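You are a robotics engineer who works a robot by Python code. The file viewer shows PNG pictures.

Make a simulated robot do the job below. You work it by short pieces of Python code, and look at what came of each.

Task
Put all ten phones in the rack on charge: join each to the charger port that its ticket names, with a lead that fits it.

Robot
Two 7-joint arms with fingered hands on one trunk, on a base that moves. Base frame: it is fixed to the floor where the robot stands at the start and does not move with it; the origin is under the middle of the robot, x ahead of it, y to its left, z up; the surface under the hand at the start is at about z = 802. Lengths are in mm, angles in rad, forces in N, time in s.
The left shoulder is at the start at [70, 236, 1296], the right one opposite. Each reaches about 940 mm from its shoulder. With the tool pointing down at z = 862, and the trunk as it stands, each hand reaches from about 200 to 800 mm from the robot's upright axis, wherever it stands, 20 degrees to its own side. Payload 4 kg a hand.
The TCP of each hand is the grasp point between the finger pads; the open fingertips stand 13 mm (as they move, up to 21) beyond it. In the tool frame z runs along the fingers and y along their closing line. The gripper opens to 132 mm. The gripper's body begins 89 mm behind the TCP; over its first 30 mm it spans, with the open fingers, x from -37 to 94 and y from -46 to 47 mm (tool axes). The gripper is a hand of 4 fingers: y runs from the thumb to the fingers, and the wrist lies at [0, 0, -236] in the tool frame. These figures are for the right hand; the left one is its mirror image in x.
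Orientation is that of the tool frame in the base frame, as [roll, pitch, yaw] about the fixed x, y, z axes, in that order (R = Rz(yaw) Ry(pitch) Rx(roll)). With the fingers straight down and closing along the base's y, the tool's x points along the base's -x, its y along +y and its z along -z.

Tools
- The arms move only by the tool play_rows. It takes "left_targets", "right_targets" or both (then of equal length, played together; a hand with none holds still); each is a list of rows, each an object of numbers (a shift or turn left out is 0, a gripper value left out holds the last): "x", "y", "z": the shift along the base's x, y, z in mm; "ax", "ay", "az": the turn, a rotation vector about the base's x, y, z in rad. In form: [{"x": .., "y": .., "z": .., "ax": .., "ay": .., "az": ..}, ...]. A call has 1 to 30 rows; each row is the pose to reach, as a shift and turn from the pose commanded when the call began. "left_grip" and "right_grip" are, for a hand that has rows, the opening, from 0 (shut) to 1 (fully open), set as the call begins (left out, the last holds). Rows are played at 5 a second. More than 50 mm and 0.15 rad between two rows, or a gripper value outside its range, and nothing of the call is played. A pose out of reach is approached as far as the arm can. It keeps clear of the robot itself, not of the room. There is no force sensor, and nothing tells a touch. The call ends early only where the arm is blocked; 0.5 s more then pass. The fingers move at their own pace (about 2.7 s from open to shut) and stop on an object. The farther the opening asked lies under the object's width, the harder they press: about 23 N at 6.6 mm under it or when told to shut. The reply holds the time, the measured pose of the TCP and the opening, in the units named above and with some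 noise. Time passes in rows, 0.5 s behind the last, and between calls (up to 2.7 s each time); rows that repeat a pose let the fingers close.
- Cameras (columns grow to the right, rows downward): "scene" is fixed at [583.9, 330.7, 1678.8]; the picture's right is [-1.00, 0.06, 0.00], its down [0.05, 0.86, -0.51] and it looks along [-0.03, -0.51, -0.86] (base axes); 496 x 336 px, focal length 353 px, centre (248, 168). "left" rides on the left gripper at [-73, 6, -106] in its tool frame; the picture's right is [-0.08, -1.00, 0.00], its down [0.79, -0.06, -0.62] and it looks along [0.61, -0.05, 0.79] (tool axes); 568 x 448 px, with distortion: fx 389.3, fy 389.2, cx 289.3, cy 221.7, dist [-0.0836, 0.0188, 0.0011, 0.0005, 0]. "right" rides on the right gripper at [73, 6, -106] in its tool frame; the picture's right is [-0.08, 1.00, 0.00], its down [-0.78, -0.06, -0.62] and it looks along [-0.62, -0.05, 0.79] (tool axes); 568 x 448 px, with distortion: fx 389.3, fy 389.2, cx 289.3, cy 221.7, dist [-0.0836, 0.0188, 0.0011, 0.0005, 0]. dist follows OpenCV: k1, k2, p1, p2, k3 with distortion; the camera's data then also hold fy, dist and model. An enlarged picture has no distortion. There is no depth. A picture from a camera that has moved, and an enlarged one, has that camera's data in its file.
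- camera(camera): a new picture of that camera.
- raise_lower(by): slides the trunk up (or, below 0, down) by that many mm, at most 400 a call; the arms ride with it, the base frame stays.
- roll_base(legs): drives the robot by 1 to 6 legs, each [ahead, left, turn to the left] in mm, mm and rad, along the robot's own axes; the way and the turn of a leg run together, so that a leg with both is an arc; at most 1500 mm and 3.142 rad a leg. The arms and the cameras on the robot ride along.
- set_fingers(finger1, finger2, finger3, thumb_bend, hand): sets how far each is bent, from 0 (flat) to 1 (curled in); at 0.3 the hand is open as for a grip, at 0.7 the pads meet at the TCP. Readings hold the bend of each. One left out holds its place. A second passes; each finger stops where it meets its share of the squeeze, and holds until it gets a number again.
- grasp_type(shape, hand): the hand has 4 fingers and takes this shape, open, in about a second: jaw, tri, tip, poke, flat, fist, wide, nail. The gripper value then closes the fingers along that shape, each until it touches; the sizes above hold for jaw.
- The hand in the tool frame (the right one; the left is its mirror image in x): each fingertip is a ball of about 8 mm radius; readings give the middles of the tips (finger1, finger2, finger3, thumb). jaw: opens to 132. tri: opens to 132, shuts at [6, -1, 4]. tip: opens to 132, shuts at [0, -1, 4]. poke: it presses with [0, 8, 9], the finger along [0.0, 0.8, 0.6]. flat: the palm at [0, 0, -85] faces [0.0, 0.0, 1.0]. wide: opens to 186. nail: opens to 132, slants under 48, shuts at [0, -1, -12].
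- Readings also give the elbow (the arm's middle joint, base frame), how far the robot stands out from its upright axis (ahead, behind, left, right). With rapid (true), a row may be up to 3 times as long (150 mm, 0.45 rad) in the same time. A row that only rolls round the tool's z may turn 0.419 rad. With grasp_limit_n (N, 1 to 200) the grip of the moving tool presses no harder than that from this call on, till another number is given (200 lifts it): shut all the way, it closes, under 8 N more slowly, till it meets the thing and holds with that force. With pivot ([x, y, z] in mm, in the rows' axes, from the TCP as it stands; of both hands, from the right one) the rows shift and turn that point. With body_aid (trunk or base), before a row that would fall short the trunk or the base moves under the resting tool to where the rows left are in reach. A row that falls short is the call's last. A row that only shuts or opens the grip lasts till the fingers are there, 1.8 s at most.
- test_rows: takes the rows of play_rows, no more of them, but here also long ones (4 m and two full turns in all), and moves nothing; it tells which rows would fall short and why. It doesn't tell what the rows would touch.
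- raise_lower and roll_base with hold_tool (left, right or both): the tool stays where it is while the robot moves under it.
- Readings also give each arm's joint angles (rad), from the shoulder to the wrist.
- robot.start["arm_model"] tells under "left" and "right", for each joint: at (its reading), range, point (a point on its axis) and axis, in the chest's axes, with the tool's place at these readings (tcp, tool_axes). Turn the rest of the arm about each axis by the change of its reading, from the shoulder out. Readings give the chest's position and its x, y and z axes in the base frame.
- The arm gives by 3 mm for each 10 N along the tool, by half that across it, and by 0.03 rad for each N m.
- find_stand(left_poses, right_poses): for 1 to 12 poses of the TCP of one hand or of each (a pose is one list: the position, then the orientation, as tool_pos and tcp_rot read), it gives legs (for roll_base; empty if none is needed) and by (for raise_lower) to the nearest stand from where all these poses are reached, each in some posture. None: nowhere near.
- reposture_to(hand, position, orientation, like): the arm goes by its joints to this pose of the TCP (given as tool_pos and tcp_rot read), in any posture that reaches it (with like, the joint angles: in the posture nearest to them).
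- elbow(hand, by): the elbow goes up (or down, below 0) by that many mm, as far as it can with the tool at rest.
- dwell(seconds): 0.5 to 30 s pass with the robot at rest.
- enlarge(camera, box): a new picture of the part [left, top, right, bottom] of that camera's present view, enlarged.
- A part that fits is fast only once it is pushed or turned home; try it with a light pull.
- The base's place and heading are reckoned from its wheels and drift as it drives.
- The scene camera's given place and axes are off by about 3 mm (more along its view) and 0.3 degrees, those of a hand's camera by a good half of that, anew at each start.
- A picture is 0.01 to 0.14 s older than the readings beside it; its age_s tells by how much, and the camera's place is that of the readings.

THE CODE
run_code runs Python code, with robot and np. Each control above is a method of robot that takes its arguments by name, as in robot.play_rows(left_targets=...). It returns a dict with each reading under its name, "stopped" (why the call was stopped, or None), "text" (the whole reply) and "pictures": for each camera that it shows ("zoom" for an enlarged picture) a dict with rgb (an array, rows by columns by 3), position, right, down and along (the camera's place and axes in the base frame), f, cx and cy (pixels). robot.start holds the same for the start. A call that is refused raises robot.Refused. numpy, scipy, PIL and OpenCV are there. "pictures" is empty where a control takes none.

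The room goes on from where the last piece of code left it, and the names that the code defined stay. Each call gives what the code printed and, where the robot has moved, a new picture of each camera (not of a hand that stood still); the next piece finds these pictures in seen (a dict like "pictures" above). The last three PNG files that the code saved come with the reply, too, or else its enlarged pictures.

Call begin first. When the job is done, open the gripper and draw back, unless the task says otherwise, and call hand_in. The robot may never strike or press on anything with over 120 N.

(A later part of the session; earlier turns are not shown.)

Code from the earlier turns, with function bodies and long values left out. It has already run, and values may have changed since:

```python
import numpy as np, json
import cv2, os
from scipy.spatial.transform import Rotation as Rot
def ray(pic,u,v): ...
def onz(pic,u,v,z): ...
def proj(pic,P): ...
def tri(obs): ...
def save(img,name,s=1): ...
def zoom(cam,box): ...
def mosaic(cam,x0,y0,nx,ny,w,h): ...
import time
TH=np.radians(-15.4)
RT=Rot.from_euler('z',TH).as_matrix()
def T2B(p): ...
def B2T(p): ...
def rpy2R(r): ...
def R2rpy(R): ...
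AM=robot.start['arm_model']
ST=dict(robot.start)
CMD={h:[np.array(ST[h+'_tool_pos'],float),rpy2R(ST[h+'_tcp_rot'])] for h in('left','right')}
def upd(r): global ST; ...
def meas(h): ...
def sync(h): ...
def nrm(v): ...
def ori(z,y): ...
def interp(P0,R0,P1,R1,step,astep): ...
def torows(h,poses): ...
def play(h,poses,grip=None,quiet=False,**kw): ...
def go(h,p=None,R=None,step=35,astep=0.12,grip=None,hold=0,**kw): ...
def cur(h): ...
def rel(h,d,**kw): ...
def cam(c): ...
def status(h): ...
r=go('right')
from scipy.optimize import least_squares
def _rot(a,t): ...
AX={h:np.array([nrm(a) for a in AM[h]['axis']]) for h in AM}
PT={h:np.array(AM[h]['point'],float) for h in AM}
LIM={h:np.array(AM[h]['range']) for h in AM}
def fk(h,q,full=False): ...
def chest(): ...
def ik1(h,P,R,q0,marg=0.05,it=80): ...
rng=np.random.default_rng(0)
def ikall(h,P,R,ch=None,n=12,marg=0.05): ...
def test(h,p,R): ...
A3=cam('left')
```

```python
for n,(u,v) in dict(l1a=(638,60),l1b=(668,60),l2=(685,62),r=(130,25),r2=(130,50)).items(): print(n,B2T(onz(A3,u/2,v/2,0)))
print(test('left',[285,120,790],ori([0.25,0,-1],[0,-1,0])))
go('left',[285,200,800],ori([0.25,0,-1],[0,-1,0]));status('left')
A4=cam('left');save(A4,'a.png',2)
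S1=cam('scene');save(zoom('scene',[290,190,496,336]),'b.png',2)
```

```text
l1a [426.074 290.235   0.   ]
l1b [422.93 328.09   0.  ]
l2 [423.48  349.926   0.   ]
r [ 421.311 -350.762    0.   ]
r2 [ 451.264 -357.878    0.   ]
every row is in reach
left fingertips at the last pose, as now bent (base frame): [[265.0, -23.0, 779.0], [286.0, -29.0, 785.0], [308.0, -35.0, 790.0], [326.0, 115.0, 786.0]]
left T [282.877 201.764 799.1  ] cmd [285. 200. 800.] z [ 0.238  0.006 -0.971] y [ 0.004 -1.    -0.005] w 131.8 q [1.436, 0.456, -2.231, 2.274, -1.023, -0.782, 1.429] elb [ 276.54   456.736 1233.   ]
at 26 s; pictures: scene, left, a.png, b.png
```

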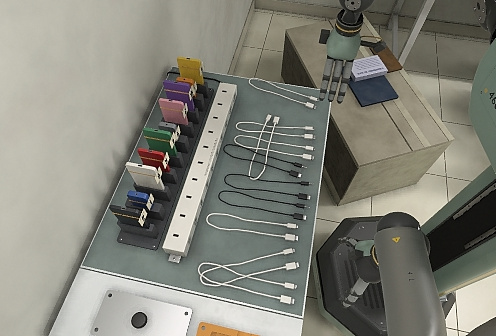

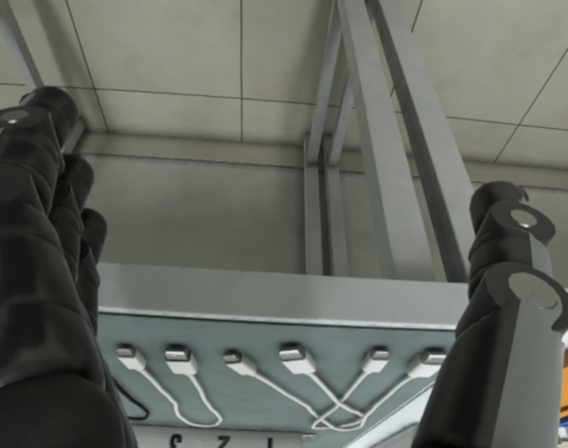

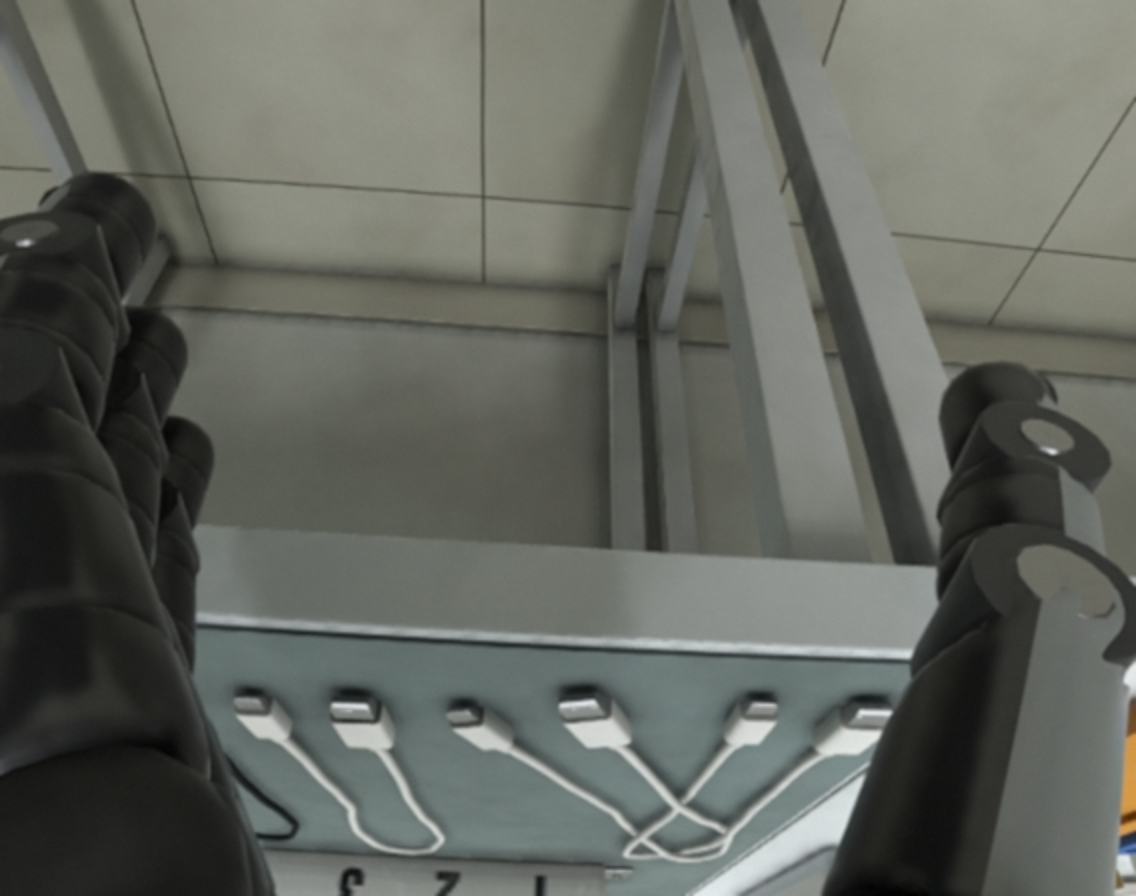

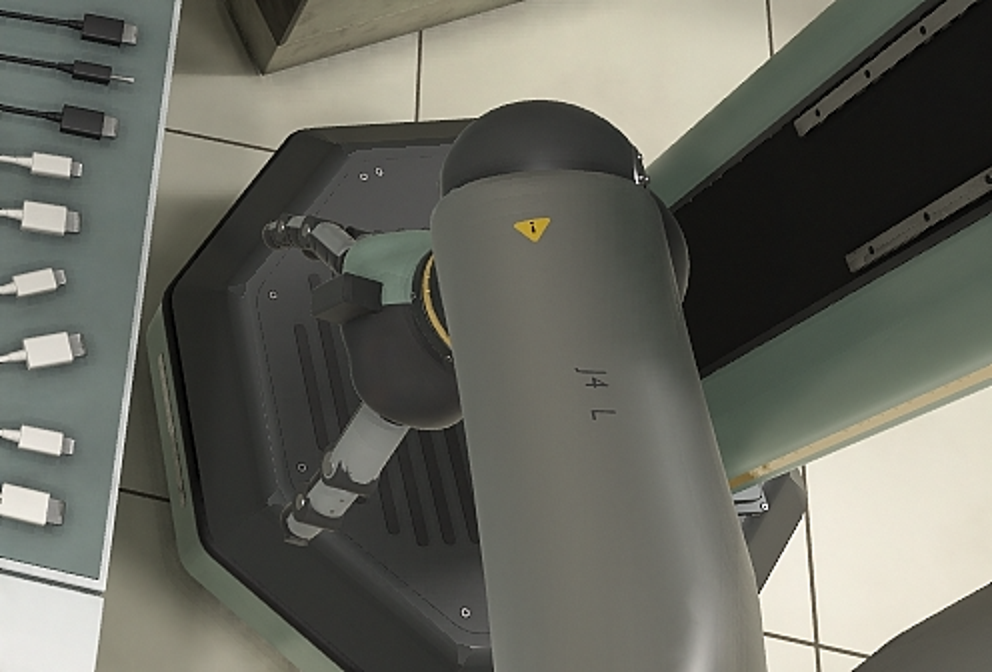

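```python
go('left',[300,200,960],ori([0,0,-1],[0,-1,0]))
print('box corner',B2T(onz(S1,290+265/4.6,190+73/4.6,0)),B2T(onz(S1,440,180,0)))
def best(h,p,R,base=(150,-30,0,1296),n=6):
    c=T2B([base[0],base[1],base[3]]);C=Rot.from_euler('z',TH+base[2]).as_matrix();c=c+C@[4,0,0]
    Pc=C.T@(T2B(p)-c);Rc=C.T@R
    sol=None
    for i in range(n):
        q0=rng.uniform(LIM[h][:,0],LIM[h][:,1]) if i>1 else ([1.0,0.5,-1.2,1.5,0,0,0] if i==0 else [0.3,1.0,-.5,1.5,0,0,0])
        q,ok=ik1(h,Pc,Rc,q0,0.02,40)
        if not ok: continue
        m=0.02
        for mm in(0.1,0.2,0.3,0.4):
            q2,ok=ik1(h,Pc,Rc,q,mm,25)
            if not ok:break
            q=q2;m=mm
        if sol is None or m>sol[0]:sol=(m,q)
        if m>=0.4:break
    return sol
def row(h,U,z,R,base,Vs=(-330,-220,-110,0,110,210,290)):
    o=[]
    for V in Vs:
        s=best(h,[U,V,z],R,base);o.append('  - ' if s is None else '%4.2f'%s[0])
    return ' '.join(o)
t0=time.time()
s_,c_=np.sin,np.cos;d=np.radians
for base in[(120,-30,0,1296),(200,-30,0,1296)]:
    print(base)
    for th in(0,45,60):
        print('pick s+',th,row('right',430,805,ori([-s_(d(th)),0,-c_(d(th))],[0,1,0]),base))
    for al in(-30,0,30,45):
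        for y in(-1,1):
            R=ori([0,s_(d(al)),-c_(d(al))],[y,0,0])
            print('ins',al,y,row('right',711,860,R,base),' | ',row('right',812,975,R,base))
    print(time.time()-t0)
```

```text
box corner [ 128.334 -387.052    0.   ] [-351.272 -645.453    0.   ]
(120, -30, 0, 1296)
pick s+ 0 0.20 0.20 0.30 0.30 0.10 0.02   - 
pick s+ 45 0.20 0.20 0.30 0.30   -    -    - 
pick s+ 60   -  0.02 0.10   -    -    -    - 
ins -30 -1 0.10 0.10   -  0.02   -    -    -   |  0.02   -    -    -    -    -    - 
ins -30 1 0.10 0.10   -  0.02   -    -    -   |  0.02   -  0.10   -    -    -    - 
ins 0 -1 0.40 0.40 0.40 0.20   -    -    -   |  0.20 0.20 0.20 0.02   -    -    - 
ins 0 1 0.40 0.02 0.30 0.10   -    -    -   |  0.20   -  0.20 0.10   -    -    - 
ins 30 -1 0.40 0.40 0.40 0.40 0.40 0.02   -   |  0.30 0.40 0.40 0.40 0.20   -    - 
ins 30 1 0.40 0.40 0.40 0.40 0.40 0.02   -   |  0.30 0.40 0.40 0.40 0.10   -    - 
ins 45 -1 0.40 0.40 0.40 0.40 0.40 0.30   -   |  0.30 0.40 0.40 0.40 0.40   -    - 
ins 45 1 0.40 0.40 0.40 0.40 0.40 0.30   -   |  0.30 0.40 0.40 0.40 0.30   -    - 
16.636866807937622
(200, -30, 0, 1296)
pick s+ 0 0.10 0.10 0.20 0.20 0.10 0.02   - 
pick s+ 45 0.20 0.30 0.30 0.40 0.10   -    - 
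pick s+ 60 0.10 0.20 0.30 0.20   -    -    - 
ins -30 -1 0.10 0.10 0.10   -    -    -    -   |  0.10 0.10   -    -    -    -    - 
ins -30 1   -    -    -    -    -    -    -   |  0.10 0.10   -    -    -    -    - 
ins 0 -1 0.40 0.40 0.40 0.30 0.10   -    -   |  0.30 0.30 0.30 0.20   -    -    - 
ins 0 1 0.40   -  0.20 0.10 0.02   -    -   |  0.30   -  0.30   -    -    -    - 
ins 30 -1 0.40 0.40 0.40 0.40 0.40 0.30   -   |  0.40 0.40 0.40 0.40 0.40 0.10   - 
ins 30 1 0.40 0.40 0.40 0.40 0.40 0.30   -   |  0.40 0.40 0.40 0.40 0.40 0.02   - 
ins 45 -1 0.40 0.40 0.40 0.40 0.40 0.40 0.20  |  0.40 0.40 0.40 0.40 0.40 0.30 0.02
ins 45 1 0.40 0.40 0.40 0.40 0.40 0.40 0.20  |  0.40 0.40 0.40 0.40 0.40 0.30 0.02
32.94435238838196
at 27 s; pictures: scene, left
```

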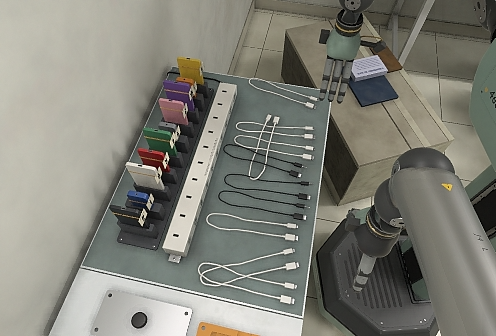

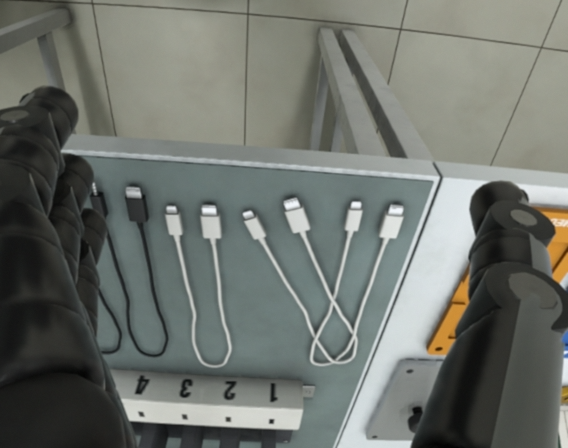

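```python
r=upd(robot.roll_base(legs=[[0,0,float(TH)],[185,-18,0]]));print(r['text'])
sync('left');sync('right');status('left');status('right')
```

```text
t: 30.3
left_tool_pos: [532.9, -43.2, 958.6]
left_tcp_rot: [-3.14, 0.008, -0.537]
left_width: 131.8
left_shape: jaw
left_bend: [0.3, 0.3, 0.3, 0.3]
left_fingertips: [[-22.4, 74.2, 4.8], [-0.3, 75.2, 5.0], [22.7, 73.9, 5.2], [0.2, -76.7, 4.6]]
left_joint angles: [1.82, 0.515, -1.923, 2.388, -1.26, -0.012, 1.566]
left_elbow: [640.6, 204.0, 1361.4]
right_tool_pos: [389.1, -480.9, 995.0]
right_tcp_rot: [3.141, -0.001, 2.606]
right_width: 131.7
right_shape: jaw
right_bend: [0.3, 0.3, 0.3, 0.3]
right_fingertips: [[22.5, 74.1, 4.6], [0.1, 74.1, 4.8], [-23.2, 74.5, 5.2], [0.7, -75.2, 4.1]]
right_joint angles: [-0.433, 1.911, 0.333, 2.515, -1.248, 0.08, 1.356]
right_elbow: [170.6, -643.7, 1393.8]
trunk travel left (down, up): [-774.0, 166.0]
robot x, y, heading: [175.7, -62.1, -0.266]
stands out: [450.0, 288.0, 453.0, 641.0]
chest position: [176.1, -67.7, 1295.3]
chest axes: [[0.9644, -0.2646, -0.0039], [0.2646, 0.9644, 0.001], [0.0035, -0.002, 1.0]]
left T [525.238  99.866 958.6  ] cmd [525.238  99.866 958.6  ] z [-0.007  0.004 -1.   ] y [-0.265 -0.964 -0.002] w 131.8 q [1.82, 0.515, -1.923, 2.388, -1.26, -0.012, 1.566] elb [ 563.426  366.791 1361.4  ]
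right T [ 502.835 -360.306  995.   ] cmd [ 502.835 -360.306  995.   ] z [-0.001  0.001 -1.   ] y [0.264 0.965 0.001] w 131.7 q [-0.433, 1.911, 0.333, 2.515, -1.248, 0.08, 1.356] elb [ 335.413 -575.284 1393.8  ]
at 30 s; pictures: scene, right, left
```

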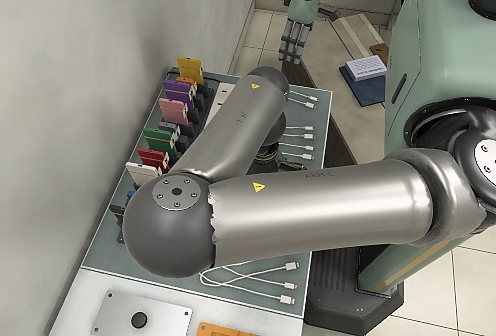

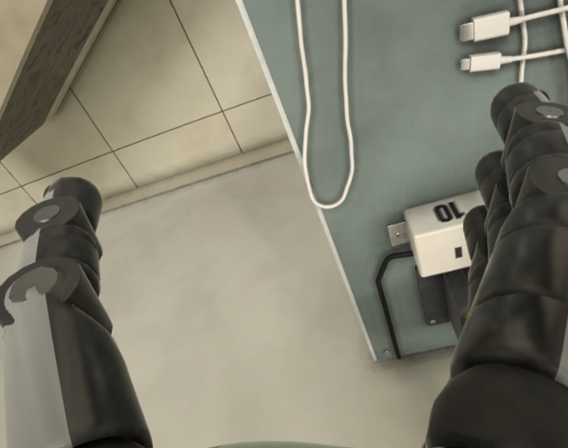

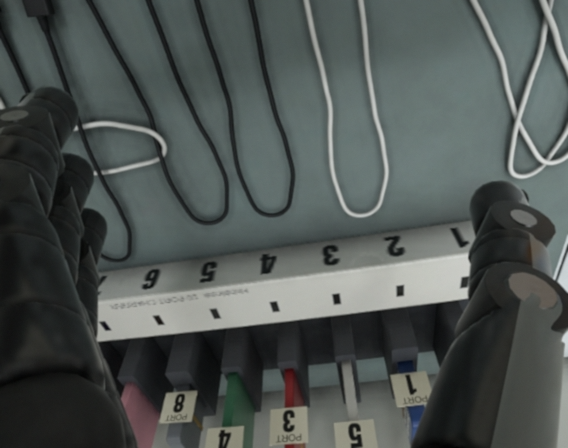

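```python
def sols(h,p,R,n=30,marg=0.08):
    out=[]
    for q in ikall(h,T2B(p),R,n=n,marg=marg):
        if all(np.abs(q-o).max()>0.35 for o in out): out.append(q)
    c,C=chest()
    for q in sorted(out,key=lambda q:q[0]):
        print('   ',q,'m %.2f'%min((q-LIM[h][:,0]).min(),(LIM[h][:,1]-q).min()),'elb',B2T(C@fk(h,q,True)[2][3]+c).round())
    return out
for nm,p,R in[('pick0',[430,-300,805],ori([0,0,-1],[0,1,0])),('pick0',[430,-80,805],ori([0,0,-1],[0,1,0])),('pick45',[430,-300,805],ori([-1,0,-1],[0,1,0])),('pick45',[430,-80,805],ori([-1,0,-1],[0,1,0])),
  ('ins45',[711,-150,860],ori([0,1,-1],[-1,0,0])),('ins0',[711,-150,860],ori([0,0,-1],[-1,0,0])),('ph45',[812,-150,975],ori([0,1,-1],[-1,0,0])),('ph0',[812,-150,975],ori([0,0,-1],[-1,0,0]))]:
    print(nm,p);sols('right',p,R)
```

```text
pick0 [430, -300, 805]
    [-0.557 -0.279  0.331  2.404 -0.223 -1.794 -1.779] m 0.11 elb [ 100. -167.  994.]
    [-0.521  0.518 -0.337  2.384  1.085 -1.846 -2.074] m 0.13 elb [ 127. -416. 1015.]
    [ 0.449  1.19  -1.101  2.371 -1.386 -0.679  1.018] m 0.08 elb [ 334. -565. 1162.]
    [ 1.593  1.049 -2.483  2.391 -0.861 -0.598  1.111] m 0.08 elb [ 444. -544. 1275.]
pick0 [430, -80, 805]
    [-0.495 -0.15  -0.303  2.25  -0.874 -1.927 -0.524] m 0.08 elb [ 117. -192.  980.]
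    [-0.331  0.222 -0.666  2.272 -0.124 -1.879 -0.756] m 0.13 elb [ 165. -310.  963.]
    [ 0.072  0.477 -1.217  2.257  0.737 -1.913 -1.028] m 0.09 elb [ 288. -386.  975.]
    [ 1.339  0.223 -2.078  2.227 -1.252 -0.516  1.979] m 0.21 elb [ 586. -303. 1202.]
pick45 [430, -300, 805]
    [ 1.388  0.724 -2.192  1.736 -1.304  0.4    0.928] m 0.16 elb [ 523. -463. 1227.]
pick45 [430, -80, 805]
    [ 1.252  0.267 -1.969  1.609 -1.286  0.438  1.315] m 0.18 elb [ 575. -316. 1176.]
ins45 [711, -150, 860]
    [ 0.621  0.663 -0.615  1.425 -1.378  0.009 -1.237] m 0.09 elb [ 440. -452. 1079.]
    [ 0.994  0.868 -1.33   1.531 -0.917  0.318 -1.001] m 0.55 elb [ 466. -498. 1167.]
    [ 1.279  0.883 -1.787  1.575 -0.623  0.426 -0.835] m 0.78 elb [ 486. -501. 1219.]
    [ 1.644  0.747 -2.429  1.611 -0.109  0.504 -0.538] m 0.14 elb [ 524. -473. 1292.]
ins0 [711, -150, 860]
    [ 1.497  0.464 -1.851  1.582 -1.257 -0.07  -0.453] m 0.21 elb [ 576. -381. 1263.]
    [ 1.84   0.269 -2.422  1.666 -0.777  0.192 -0.209] m 0.14 elb [ 588. -325. 1363.]
ph45 [812, -150, 975]
    [ 1.171  0.633 -1.051  1.135 -1.358  0.315 -1.145] m 0.11 elb [ 533. -436. 1195.]
    [ 1.384  0.713 -1.508  1.247 -1.039  0.555 -0.945] m 0.43 elb [ 533. -456. 1245.]
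    [ 1.798  0.649 -2.342  1.382 -0.237  0.771 -0.422] m 0.22 elb [ 542. -445. 1340.]
ph0 [812, -150, 975]
    [ 1.84   0.256 -2.131  1.256 -1.178  0.395 -0.565] m 0.29 elb [ 589. -315. 1371.]
at 30 s; pictures: none, as the robot has not moved
```

```python
def repost(h,p,R,like):
    r=upd(robot.reposture_to(hand=h,position=[float(x) for x in T2B(p)],orientation=[float(x) for x in R2rpy(R)],like=[float(x) for x in like]))
    CMD[h]=[T2B(p),R.copy()];
    if r['stopped']:print('STOP',r['stopped']);sync(h)
    status(h);return r
CT={}
for h in('left','right'):
    pic=robot.start['pictures'][h];P=np.array(robot.start[h+'_tool_pos']);R=rpy2R(robot.start[h+'_tcp_rot'])
    CT[h]=(R.T@(pic['position']-P),R.T@np.stack([pic['right'],pic['down'],pic['along']],1));print(CT[h])
go('left',[560,230,1030],ori([0,-0.5,-1],[-1,0,0]));status('left')
go('right',[540,-330,1080]);
repost('right',[600,-130,1020],ori([0,0.2,-1],[-1,0,0]),[1.6,0.6,-2.0,1.8,-1.0,0.2,-0.5])
```

```text
(array([ -72.583,    6.925, -105.38 ]), array([[-0.078,  0.786,  0.613],
       [-0.997, -0.061, -0.048],
       [ 0.   , -0.615,  0.789]]))
(array([  71.405,    5.244, -106.466]), array([[-0.079, -0.784, -0.615],
       [ 0.997, -0.063, -0.047],
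       [-0.002, -0.617,  0.787]]))
left T [ 558.095  230.999 1031.3  ] cmd [ 560.  230. 1030.] z [-0.003 -0.453 -0.892] y [-1.    -0.     0.004] w 131.8 q [1.934, 1.41, -1.894, 2.323, -1.173, 0.346, -0.586] elb [ 336.419  556.416 1317.2  ]
right T [ 599.666 -129.297 1020.4  ] cmd [ 600. -130. 1020.] z [-0.004  0.197 -0.98 ] y [-1.     0.002  0.005] w 131.7 q [1.913, 0.733, -1.864, 2.232, -1.168, 0.18, -0.058] elb [ 520.055 -461.984 1379.6  ]
at 41 s; pictures: scene, right, left
```

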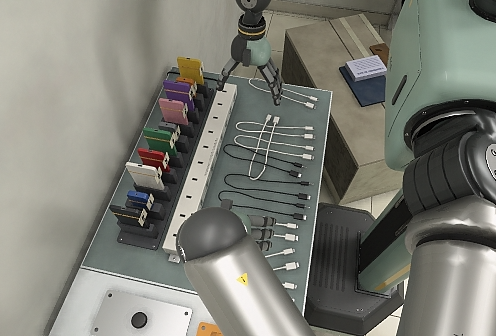

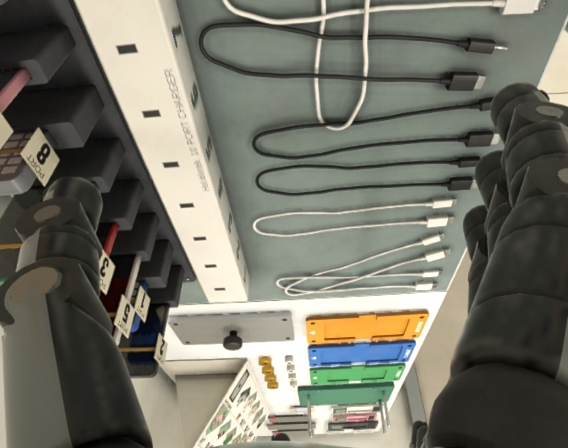

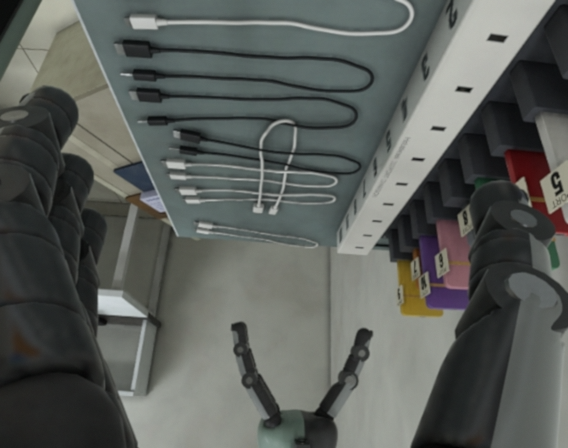

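```python
go('left',[600,130,1020],ori([0,-0.8,-0.6],[-1,0,0]))
def zat(camn,P,half,pic=None):
    pic=pic or cam(camn);u,v=proj(pic,P);H,W=pic['rgb'].shape[:2]
    hw=half;hh=half*H/W
    u=min(max(u,hw),W-hw);v=min(max(v,hh),H-hh)
    return zoom(camn,[max(0,u-hw),max(0,v-hh),min(W,u+hw),min(H,v+hh)])
def toolpt(h,p): P,R=meas(h);return P+R@np.array(p,float)
ims=[]
for sh in('tip','nail'):
    upd(robot.grasp_type(shape=sh,hand='right'));r=go('right',grip=0.1,hold=6);print(sh,r['right_fingertips'],r['right_bend'],r['right_width'])
    ims.append(zat('left',toolpt('right',[0,10,-45]),130)['rgb'])
r=upd(robot.set_fingers(finger1=1,finger3=1,hand='right'));r=upd(robot.dwell(seconds=1.5));print(r['right_fingertips'],r['right_bend'],r['right_width'],r['right_shape'])
ims.append(zat('left',toolpt('right',[0,10,-45]),130)['rgb']);ims.append(cam('right')['rgb'])
save(np.vstack([np.hstack(ims[:2]),np.hstack(ims[2:])]),'a.png')
```

```text
tip [[23.2, 101.1, -10.9], [0.0, 14.0, 4.7], [-23.6, 101.1, -10.7], [0.3, -15.8, 3.4]] [0.02, 0.66, 0.02, 0.66] 13.4
nail [[23.7, 101.8, -11.9], [0.0, 13.5, -11.0], [-23.1, 102.4, -12.2], [-0.8, -17.4, -12.0]] [0.01, 0.72, 0.01, 0.55] 13.1
[[22.8, -7.4, -2.2], [0.0, 13.5, -11.0], [-22.9, -7.1, -1.5], [0.3, -16.4, -12.2]] [0.77, 0.72, 0.77, 0.52] 11.8 fingers
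Traceback (most recent call last):
  File "code16", line 14, in <module>
    save(np.vstack([np.hstack(ims[:2]),np.hstack(ims[2:])]),'a.png')
                                       ~~~~~~~~~^^^^^^^^^
ValueError: all the input array dimensions except for the concatenation axis must match exactly, but along dimension 0, the array at index 0 has size 447 and the array at index 1 has size 448
at 55 s; pictures: scene, right, left, 076_zoom.png, 080_zoom.png, 084_zoom.png
```

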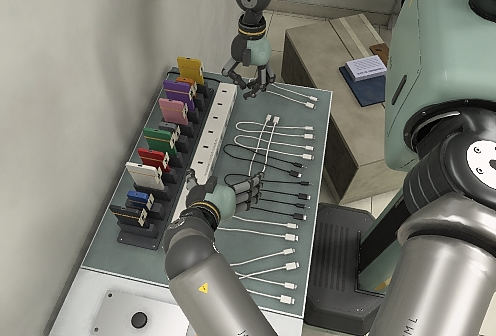

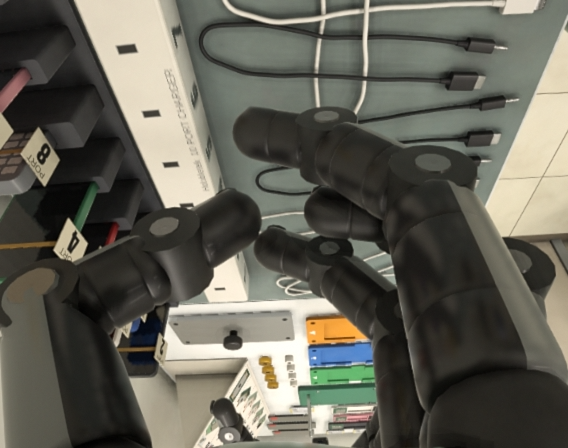

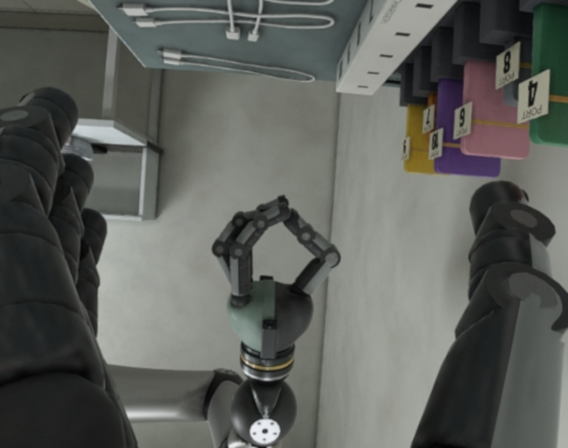

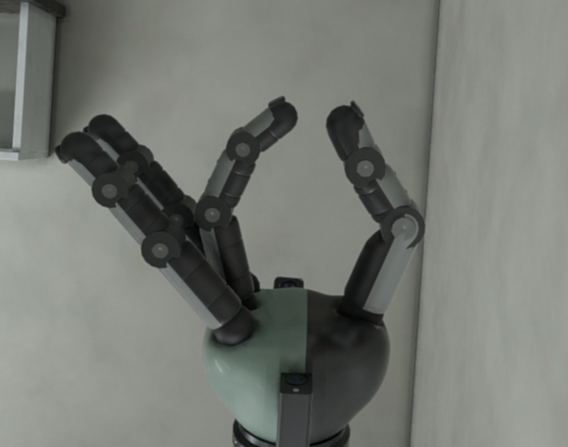

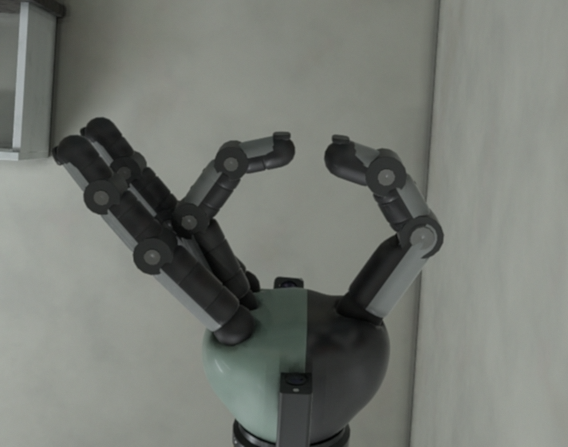

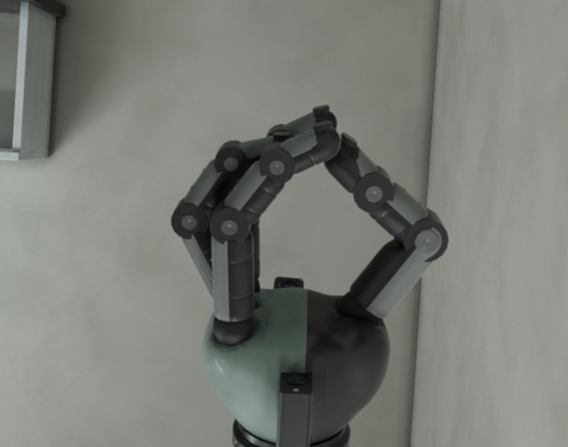

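```python
def grid(ims,nx=2,name='a.png',s=1):
    ims=[i['rgb'] if isinstance(i,dict) else i for i in ims]
    H=max(i.shape[0] for i in ims);W=max(i.shape[1] for i in ims);ny=-(-len(ims)//nx)
    o=np.zeros((H*ny,W*nx,3),np.uint8)
    for k,i in enumerate(ims):o[k//nx*H:k//nx*H+i.shape[0],k%nx*W:k%nx*W+i.shape[1]]=i
    save(o,name,s)
upd(robot.grasp_type(shape='tip',hand='right'))
go('left',[580,260,1040],ori([0,-0.5,-1],[-1,0,0]))
go('right',[690,-166,930],ori([0,0.0,-1],[-1,0,0]),grip=0.5);status('right')
pic=cam('right')
PV=lambda k:-272.7+53.3*(10-k)
ims=[zat('right',T2B([711,PV(k),844.6]),48,pic) for k in(9,8,7,6)]
grid(ims)
```

```text
right T [ 693.073 -167.152  931.2  ] cmd [ 690. -166.  930.] z [-0.001  0.002 -1.   ] y [-1.    -0.002  0.001] w 83.3 q [1.791, 0.527, -2.032, 1.822, -1.183, 0.098, -0.304] elb [ 564.145 -403.267 1350.8  ]
at 59 s; pictures: scene, right, left, a.png
```

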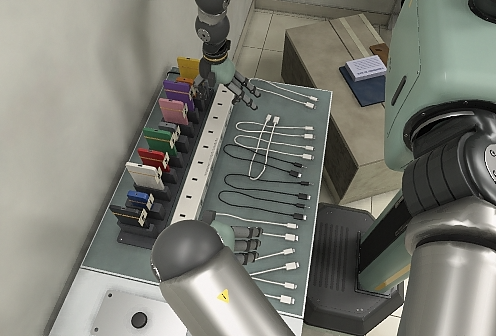

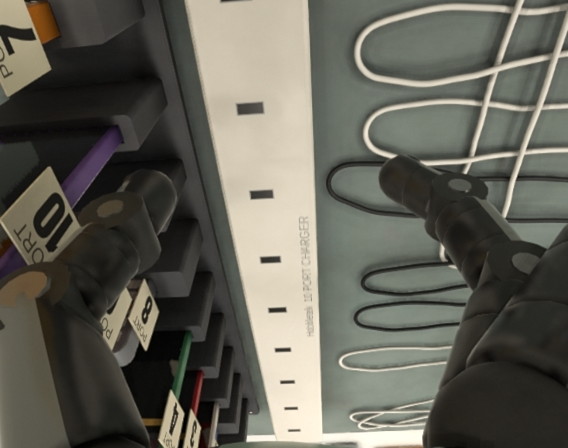

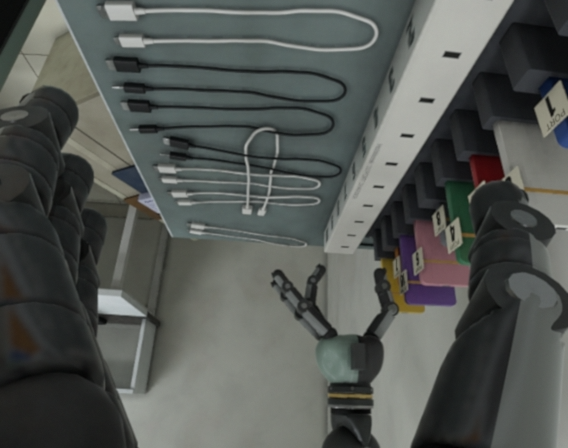

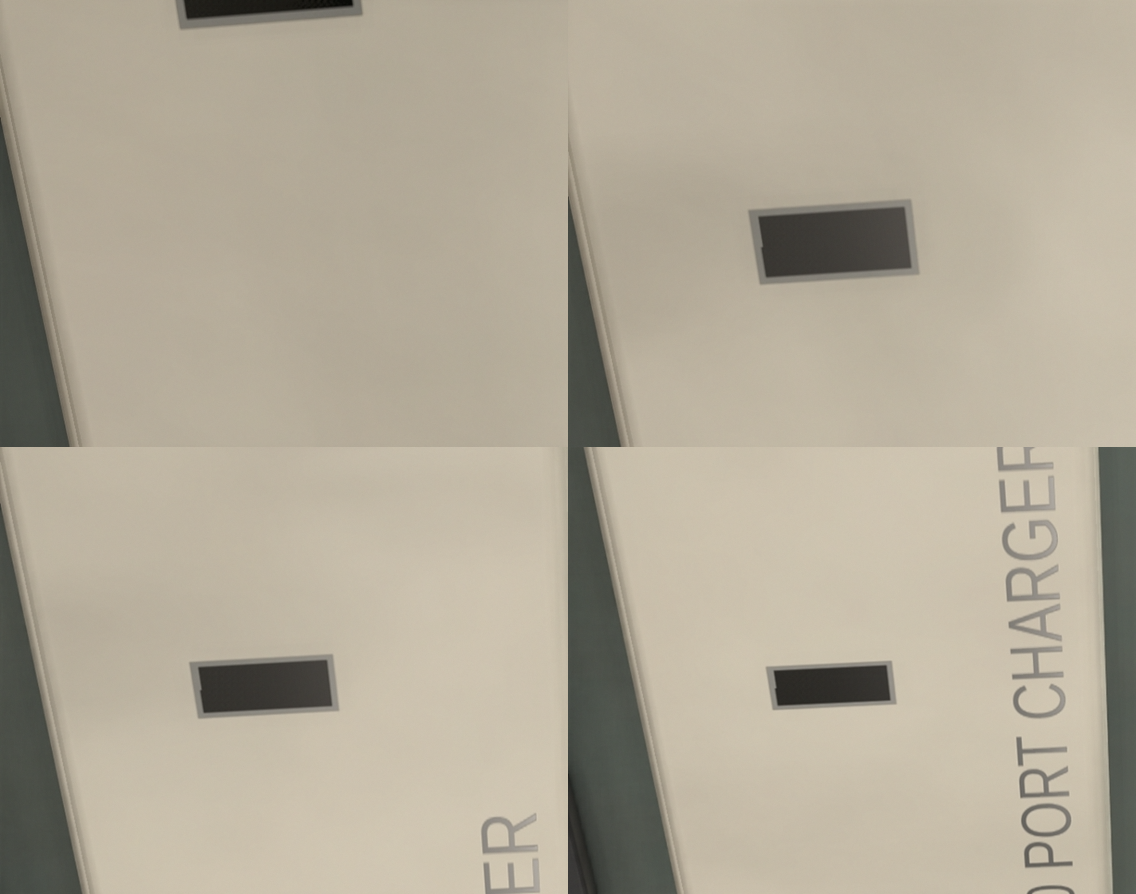

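```python
def pR(pic): return np.stack([pic['right'],pic['down'],pic['along']],1)
t0=time.time()
for i in range(5):
    r=robot.camera(camera='right');p=r['pictures']['right'];print(p['position'],p['along'],p['right'],list(r.keys()) if i==0 else '',r['text'][:100])
print(time.time()-t0)
for i in range(3):
    z=zoom('right',[200,100,300,180]);print(z['position'],z['along'],z['f'],z['cx'],z['cy'])
for i in range(6):
    r=upd(robot.dwell(seconds=0.5));p=cam('right');P,R=meas('right');print(r['t'],B2T(P),r['right_tcp_rot'],B2T(p['position']),R.T@(p['position']-P),R.T@p['along'],r['robot x, y, heading'],r['chest position'])
print(time.time()-t0)
```

```text
[ 598.3 -412.5 1036.9] [ 0.211  0.583 -0.785] [-0.941  0.338 -0.002] ['stopped', 'text', 'taken', 'pictures'] taken
[ 598.3 -412.5 1036.9] [ 0.211  0.583 -0.785] [-0.941  0.338 -0.002]  taken
[ 598.3 -412.5 1036.9] [ 0.211  0.583 -0.785] [-0.941  0.338 -0.002]  taken
[ 598.3 -412.5 1036.9] [ 0.211  0.583 -0.785] [-0.941  0.338 -0.002]  taken
[ 598.3 -412.5 1036.9] [ 0.211  0.583 -0.785] [-0.941  0.338 -0.002]  taken
6.119784355163574
[ 598.3 -412.5 1036.9] [ 0.211  0.583 -0.785] 2128.5 502.0 675.0
[ 598.3 -412.5 1036.9] [ 0.211  0.583 -0.785] 2128.5 502.0 675.0
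[ 598.3 -412.5 1036.9] [ 0.211  0.583 -0.785] 2128.5 502.0 675.0
59.8 [ 691.471 -165.104  929.6  ] [-3.138, 0.004, -1.837] [ 685.921 -238.721 1037.   ] [  73.172    5.353 -107.713] [-0.615 -0.047  0.787] [175.7, -62.1, -0.266] [176.9, -64.7, 1292.5]
60.3 [ 691.498 -165.2    929.6  ] [-3.138, 0.004, -1.837] [ 686.044 -238.79  1037.   ] [  73.146    5.256 -107.713] [-0.615 -0.047  0.787] [175.7, -62.1, -0.266] [177.0, -64.7, 1292.5]
60.8 [ 691.594 -165.173  929.6  ] [-3.138, 0.004, -1.837] [ 686.044 -238.79  1037.   ] [  73.172    5.353 -107.713] [-0.615 -0.047  0.787] [175.7, -62.1, -0.266] [177.0, -64.7, 1292.5]
61.3 [ 691.471 -165.104  929.5  ] [-3.138, 0.004, -1.837] [ 686.044 -238.79  1037.   ] [  73.242    5.229 -107.813] [-0.615 -0.047  0.787] [175.7, -62.1, -0.266] [177.0, -64.7, 1292.5]
61.8 [ 691.471 -165.104  929.5  ] [-3.138, 0.004, -1.837] [ 686.044 -238.79  1037.   ] [  73.242    5.229 -107.813] [-0.615 -0.047  0.787] [175.7, -62.1, -0.266] [177.0, -64.7, 1292.5]
62.3 [ 691.471 -165.104  929.5  ] [-3.138, 0.004, -1.837] [ 686.044 -238.79  1037.   ] [  73.242    5.229 -107.813] [-0.615 -0.047  0.787] [175.7, -62.1, -0.266] [177.0, -64.7, 1292.5]
18.88271927833557
at 62 s; pictures: scene, right, 101_zoom.png, 102_zoom.png, 103_zoom.png
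```

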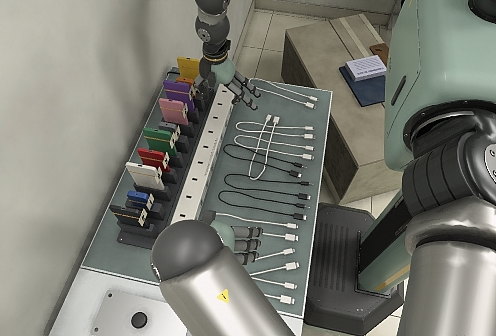

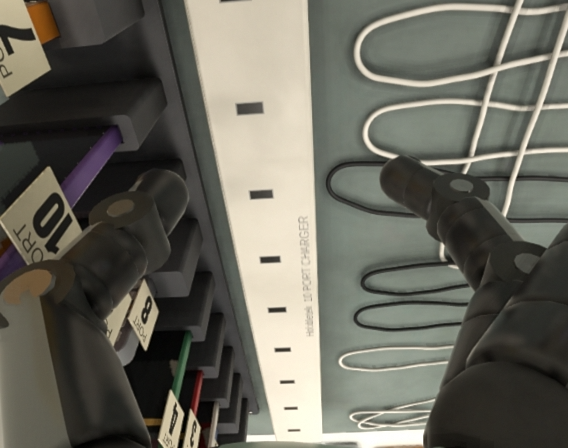

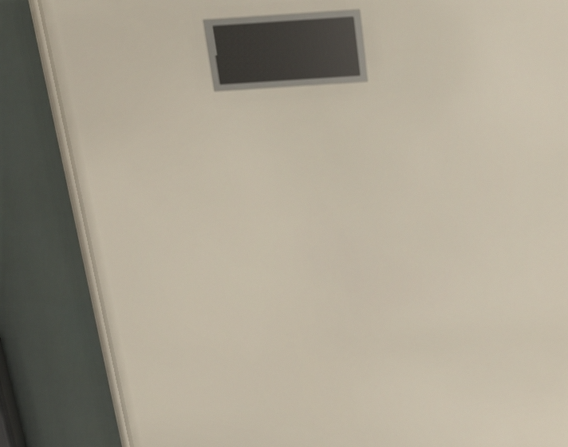

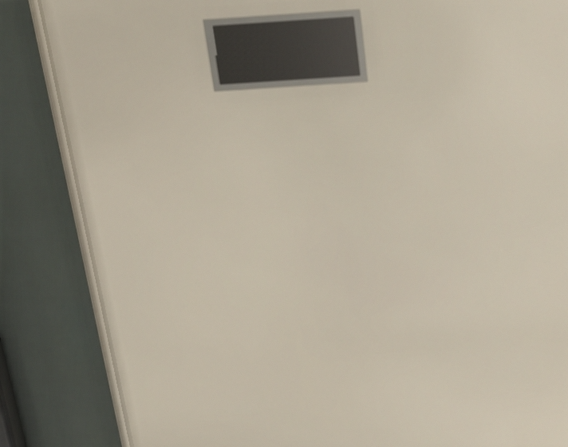

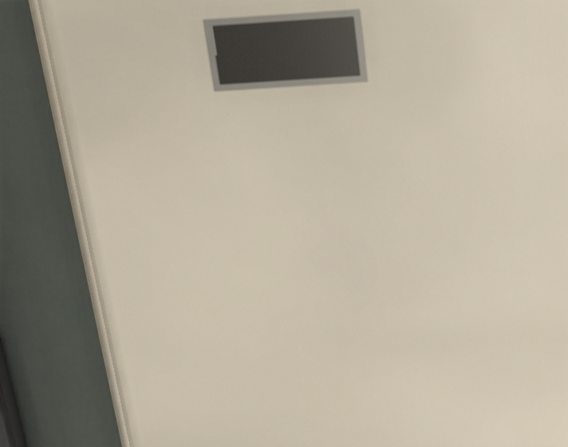

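```python
def fitquad(cnt):
    pts=cnt.reshape(-1,2).astype(float)
    hull=cv2.convexHull(cnt);per=cv2.arcLength(hull,True)
    for e in np.linspace(0.01,0.1,19):
        ap=cv2.approxPolyDP(hull,e*per,True)
        if len(ap)<=4:break
    if len(ap)!=4:return None
    return ap.reshape(4,2).astype(float)
def refine(g,q,w=3.0,sign=1):
    # subpixel edges; sign=+1: brighter outside
    from scipy.ndimage import map_coordinates
    c=q.mean(0);L=[]
    for i in range(4):
        a,b=q[i],q[(i+1)%4];t=nrm(b-a);n=np.array([t[1],-t[0]]);n*=np.sign(n@(a-c))
        ss=np.linspace(0.2,0.8,15);o=np.arange(-w,w+.01,0.25);E=[]
        for s in ss:
            p=a+(b-a)*s;pr=map_coordinates(g,[p[1]+o*n[1],p[0]+o*n[0]],order=1);dd=np.clip(sign*np.diff(pr),0,None)**2
            if dd.sum()>0:E.append(p+n*((o[:-1]+.125)@dd/dd.sum()))
        if len(E)<5:return None
        E=np.array(E);m=E.mean(0);v=np.linalg.svd(E-m)[2][0];L.append(np.cross([*m,1],[*(m+v),1]))
    Q=[np.cross(L[i-1],L[i]) for i in range(4)];return np.array([x[:2]/x[2] for x in Q])
def qcenter(q):
    h=np.c_[q,np.ones(4)];x=np.cross(np.cross(h[0],h[2]),np.cross(h[1],h[3]));return x[:2]/x[2]
def darkquad(z,uv,thr=95,amin=150,amax=60000):
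    g=z['rgb'].astype(float).mean(2);m=(cv2.GaussianBlur(g,(0,0),0.8)<thr).astype(np.uint8)
    cs,_=cv2.findContours(m,cv2.RETR_LIST,cv2.CHAIN_APPROX_NONE);bst=None
    for c in cs:
        A=cv2.contourArea(c)
        if not amin<A<amax:continue
        x,y,w,h=cv2.boundingRect(c)
        if x<2 or y<2 or x+w>g.shape[1]-2 or y+h>g.shape[0]-2:continue
        q=fitquad(c)
        if q is None or abs(cv2.contourArea(q.astype(np.float32))/A-1)>0.12:continue
        dd=np.linalg.norm(q.mean(0)-uv)
        if dd<90 and(bst is None or dd<bst[0]):bst=(dd,q)
    return None if bst is None else refine(g,bst[1])
def meta(z): return {k:v for k,v in z.items() if k!='rgb'}
PORT={k:np.array([711.5,PV(k)+1,844.6]) for k in range(1,11)}
OBS=[]
def obsports(h,maxn=4):
    pic=cam(h);cand=[]
    for k in PORT:
        P=T2B(PORT[k]);dv=P-pic['position']
        if dv@pic['along']<50:continue
        u,v=proj(pic,P)
        if 25<u<543 and 20<v<428:cand.append((np.linalg.norm(dv),k))
    got=[]
    for _,k in sorted(cand)[:maxn]:
        z=zat(h,T2B(PORT[k]),48,pic);q=darkquad(z,proj(z,T2B(PORT[k])))
        if q is not None:OBS.append((h,k,meta(z),q));got.append(k)
    print(h,'view',B2T(pic['position']),got)
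    return pic
obsports('right')
for p,z,y in[([680,-250,920],[0,0,-1],[-1,0,0]),([670,-200,920],[0,.5,-1],[-1,0,0]),([640,-200,910],[0,0,-1],[-1,0.8,0]),([640,-160,900],[0.2,0,-1],[0,1,0]),([660,-50,920],[0,0.3,-1],[-1,0.4,0]),([680,50,930],[0,.6,-1],[-1,0,0])]:
    go('right',p,ori(z,y),grip=0.3,hold=1);obsports('right')
status('right')
```

```text
right view [ 686.044 -238.79  1037.   ] [8, 7, 6, 5]
right view [ 675.654 -323.076 1026.8  ] [10, 9, 8, 7]
right view [ 666.154 -312.312  982.3  ] [8, 7, 6, 5]
right view [ 590.341 -253.223 1016.3  ] [10, 8, 7]
right view [ 547.644 -155.451  989.8  ] [8, 6]
right view [ 629.582 -142.632 1002.7  ] [6, 5, 4, 3]
right view [674.67  -65.696 983.1  ] [3, 2, 1]
right T [679.592  51.623 929.3  ] cmd [680.  50. 930.] z [-0.001  0.514 -0.858] y [-1.    -0.     0.001] w 39.0 q [1.574, 0.414, -1.895, 1.759, -0.724, 0.072, -0.23] elb [ 584.172 -363.003 1292.   ]
at 73 s; pictures: scene, right, 154_zoom.png, 155_zoom.png, 156_zoom.png
```

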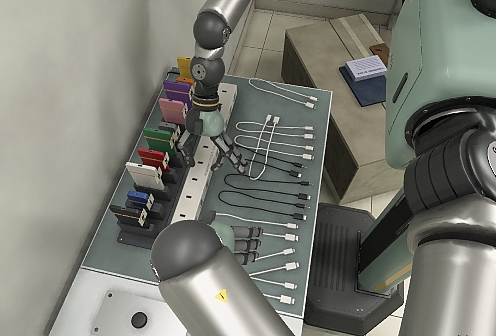

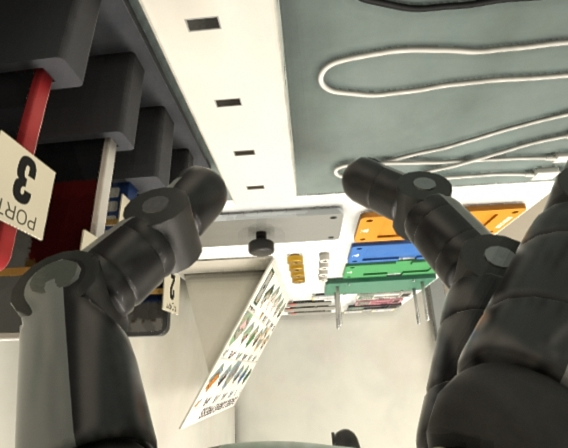

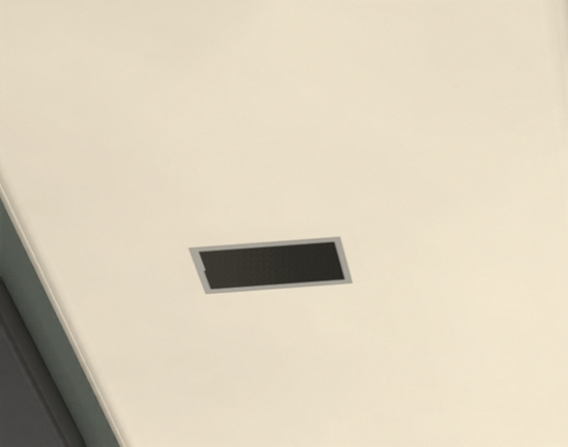

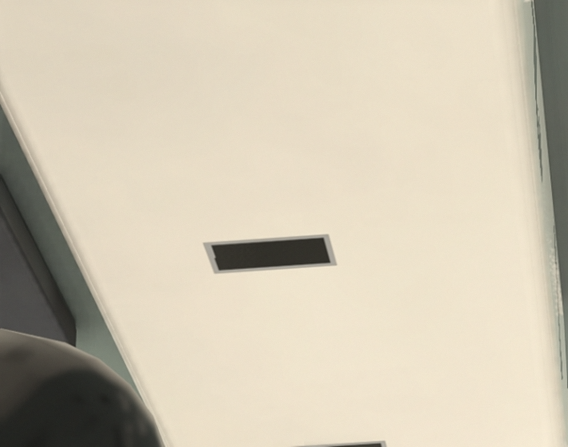

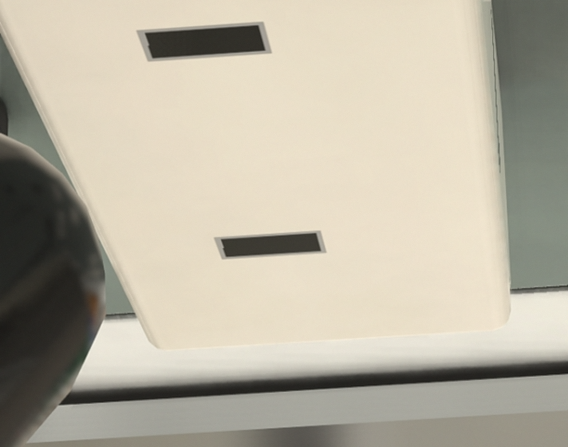

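```python
go('right',[600,-280,1010],ori([0,0.3,-1],[-1,0,0]))
upd(robot.grasp_type(shape='tip',hand='left'))
for p,z,y in[([670,200,930],[0,0,-1],[-1,0,0]),([670,140,920],[0,-.5,-1],[-1,0,0]),([640,160,910],[0,0,-1],[-1,-0.8,0]),([640,110,900],[0.2,0,-1],[0,-1,0]),([660,30,920],[0,-0.3,-1],[-1,-0.4,0]),([670,-40,930],[0,-.5,-1],[-1,0,0])]:
    go('left',p,ori(z,y),grip=0.3,hold=1);obsports('left')
go('left',[600,250,1010],ori([0,-0.3,-1],[-1,0,0]))
def corr(pic,x):
    R=pR(pic);U_,_,Vt=np.linalg.svd(R);R=U_@Vt;R2=R@Rot.from_rotvec(x[3:6]).as_matrix();p=dict(pic)
    p['position']=np.array(pic['position'])+R@x[:3];p['right'],p['down'],p['along']=R2.T
    return p
def portmodel(x,k):
    a=x[3];eu=np.array([np.cos(a),np.sin(a),0]);ev=np.array([-np.sin(a),np.cos(a),x[7]])
    c=x[:3]+ev*x[4]*(10-k)
    return c,np.array([c+eu*i*x[5]/2+ev*j*x[6]/2 for i,j in((1,1),(1,-1),(-1,-1),(-1,1))])
def res(x,show=False):
    o=[]
    for h,k,z,q in OBS:
        p=corr(z,x[8:14] if h=='right' else x[14:20]);c,Q=portmodel(x,k)
        uv=proj(p,Q@RT.T);D=np.linalg.norm(uv[:,None]-q[None],axis=2)
        uv0=uv-uv.mean(0)+q.mean(0);idx=np.linalg.norm(uv0[:,None]-q[None],axis=2).argmin(1)
        e=(uv-q[idx])*np.linalg.norm(T2B(c)-p['position'])/p['f'];o.append(e.ravel())
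        if show:print(h,k,e.mean(0))
    return np.r_[np.concatenate(o),x[8:11]*0.03,x[14:17]*0.03]
x0=np.r_[711.5,-272,844.6,0,53.3,12.5,5,0,np.zeros(12)]
s=least_squares(res,x0,loss='soft_l1',f_scale=0.2);XP=s.x;print(XP[:8],XP[8:14],XP[14:20],sep='\n');print(res(XP,True).std())
```

```text
left view [ 663.569  273.225 1039.2  ] [1, 2, 3, 4]
left view [663.581 254.35  981.2  ] [3, 4, 5]
left view [ 590.435  212.628 1017.3  ] [1, 3, 4]
left view [545.627 104.548 991.9  ] [3, 1]
left view [ 626.484  125.057 1004.3  ] [4, 5, 6, 7]
left view [663.162  73.236 993.6  ] [6, 7, 8, 9]
[ 709.902 -271.42   841.65    -0.005   54.143   13.245    5.706    0.002]
[ 2.11  -1.779 -0.262 -0.002  0.002 -0.004]
[-1.741 -2.29   1.66   0.001  0.011  0.007]
right 8 [ 0.091 -0.053]
right 7 [-0.037 -0.208]
right 6 [-0.129 -0.389]
right 5 [-0.256 -0.494]
right 10 [0.556 0.75 ]
right 9 [0.019 0.505]
right 8 [0.25  0.313]
right 7 [0.13  0.181]
right 8 [ 0.661 -0.404]
right 7 [ 0.592 -0.252]
right 6 [ 0.565 -0.075]
right 5 [0.515 0.013]
right 10 [-0.251  0.342]
right 8 [-0.877  0.11 ]
right 7 [-1.177  0.022]
right 8 [ 0.114 -0.469]
right 6 [-0.042 -0.137]
right 6 [-0.248 -0.247]
right 5 [-2.014  0.798]
right 4 [-0.09   0.119]
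right 3 [-0.02   0.257]
right 3 [ 0.012 -0.06 ]
right 2 [-0.084  0.057]
right 1 [-0.217  0.081]
left 1 [-0.842 -0.512]
left 2 [ 0.309 -0.428]
left 3 [-0.358 -0.507]
left 4 [-0.113 -0.567]
left 3 [1.689 3.046]
left 4 [1.385 3.205]
left 5 [1.098 3.385]
left 1 [ 0.014 -1.435]
left 3 [-0.514 -0.147]
left 4 [-0.836  0.511]
left 3 [0.129 0.325]
left 1 [-0.924  1.269]
left 4 [-0.316  0.191]
left 5 [-0.034  0.102]
left 6 [0.103 0.118]
left 7 [0.188 0.142]
left 6 [ 0.368 -0.065]
left 7 [ 0.169 -0.06 ]
left 8 [ 0.041 -0.088]
left 9 [-0.168 -0.114]
0.8824613464901446
at 91 s; pictures: scene, right, left, 193_zoom.png, 194_zoom.png, 195_zoom.png
```

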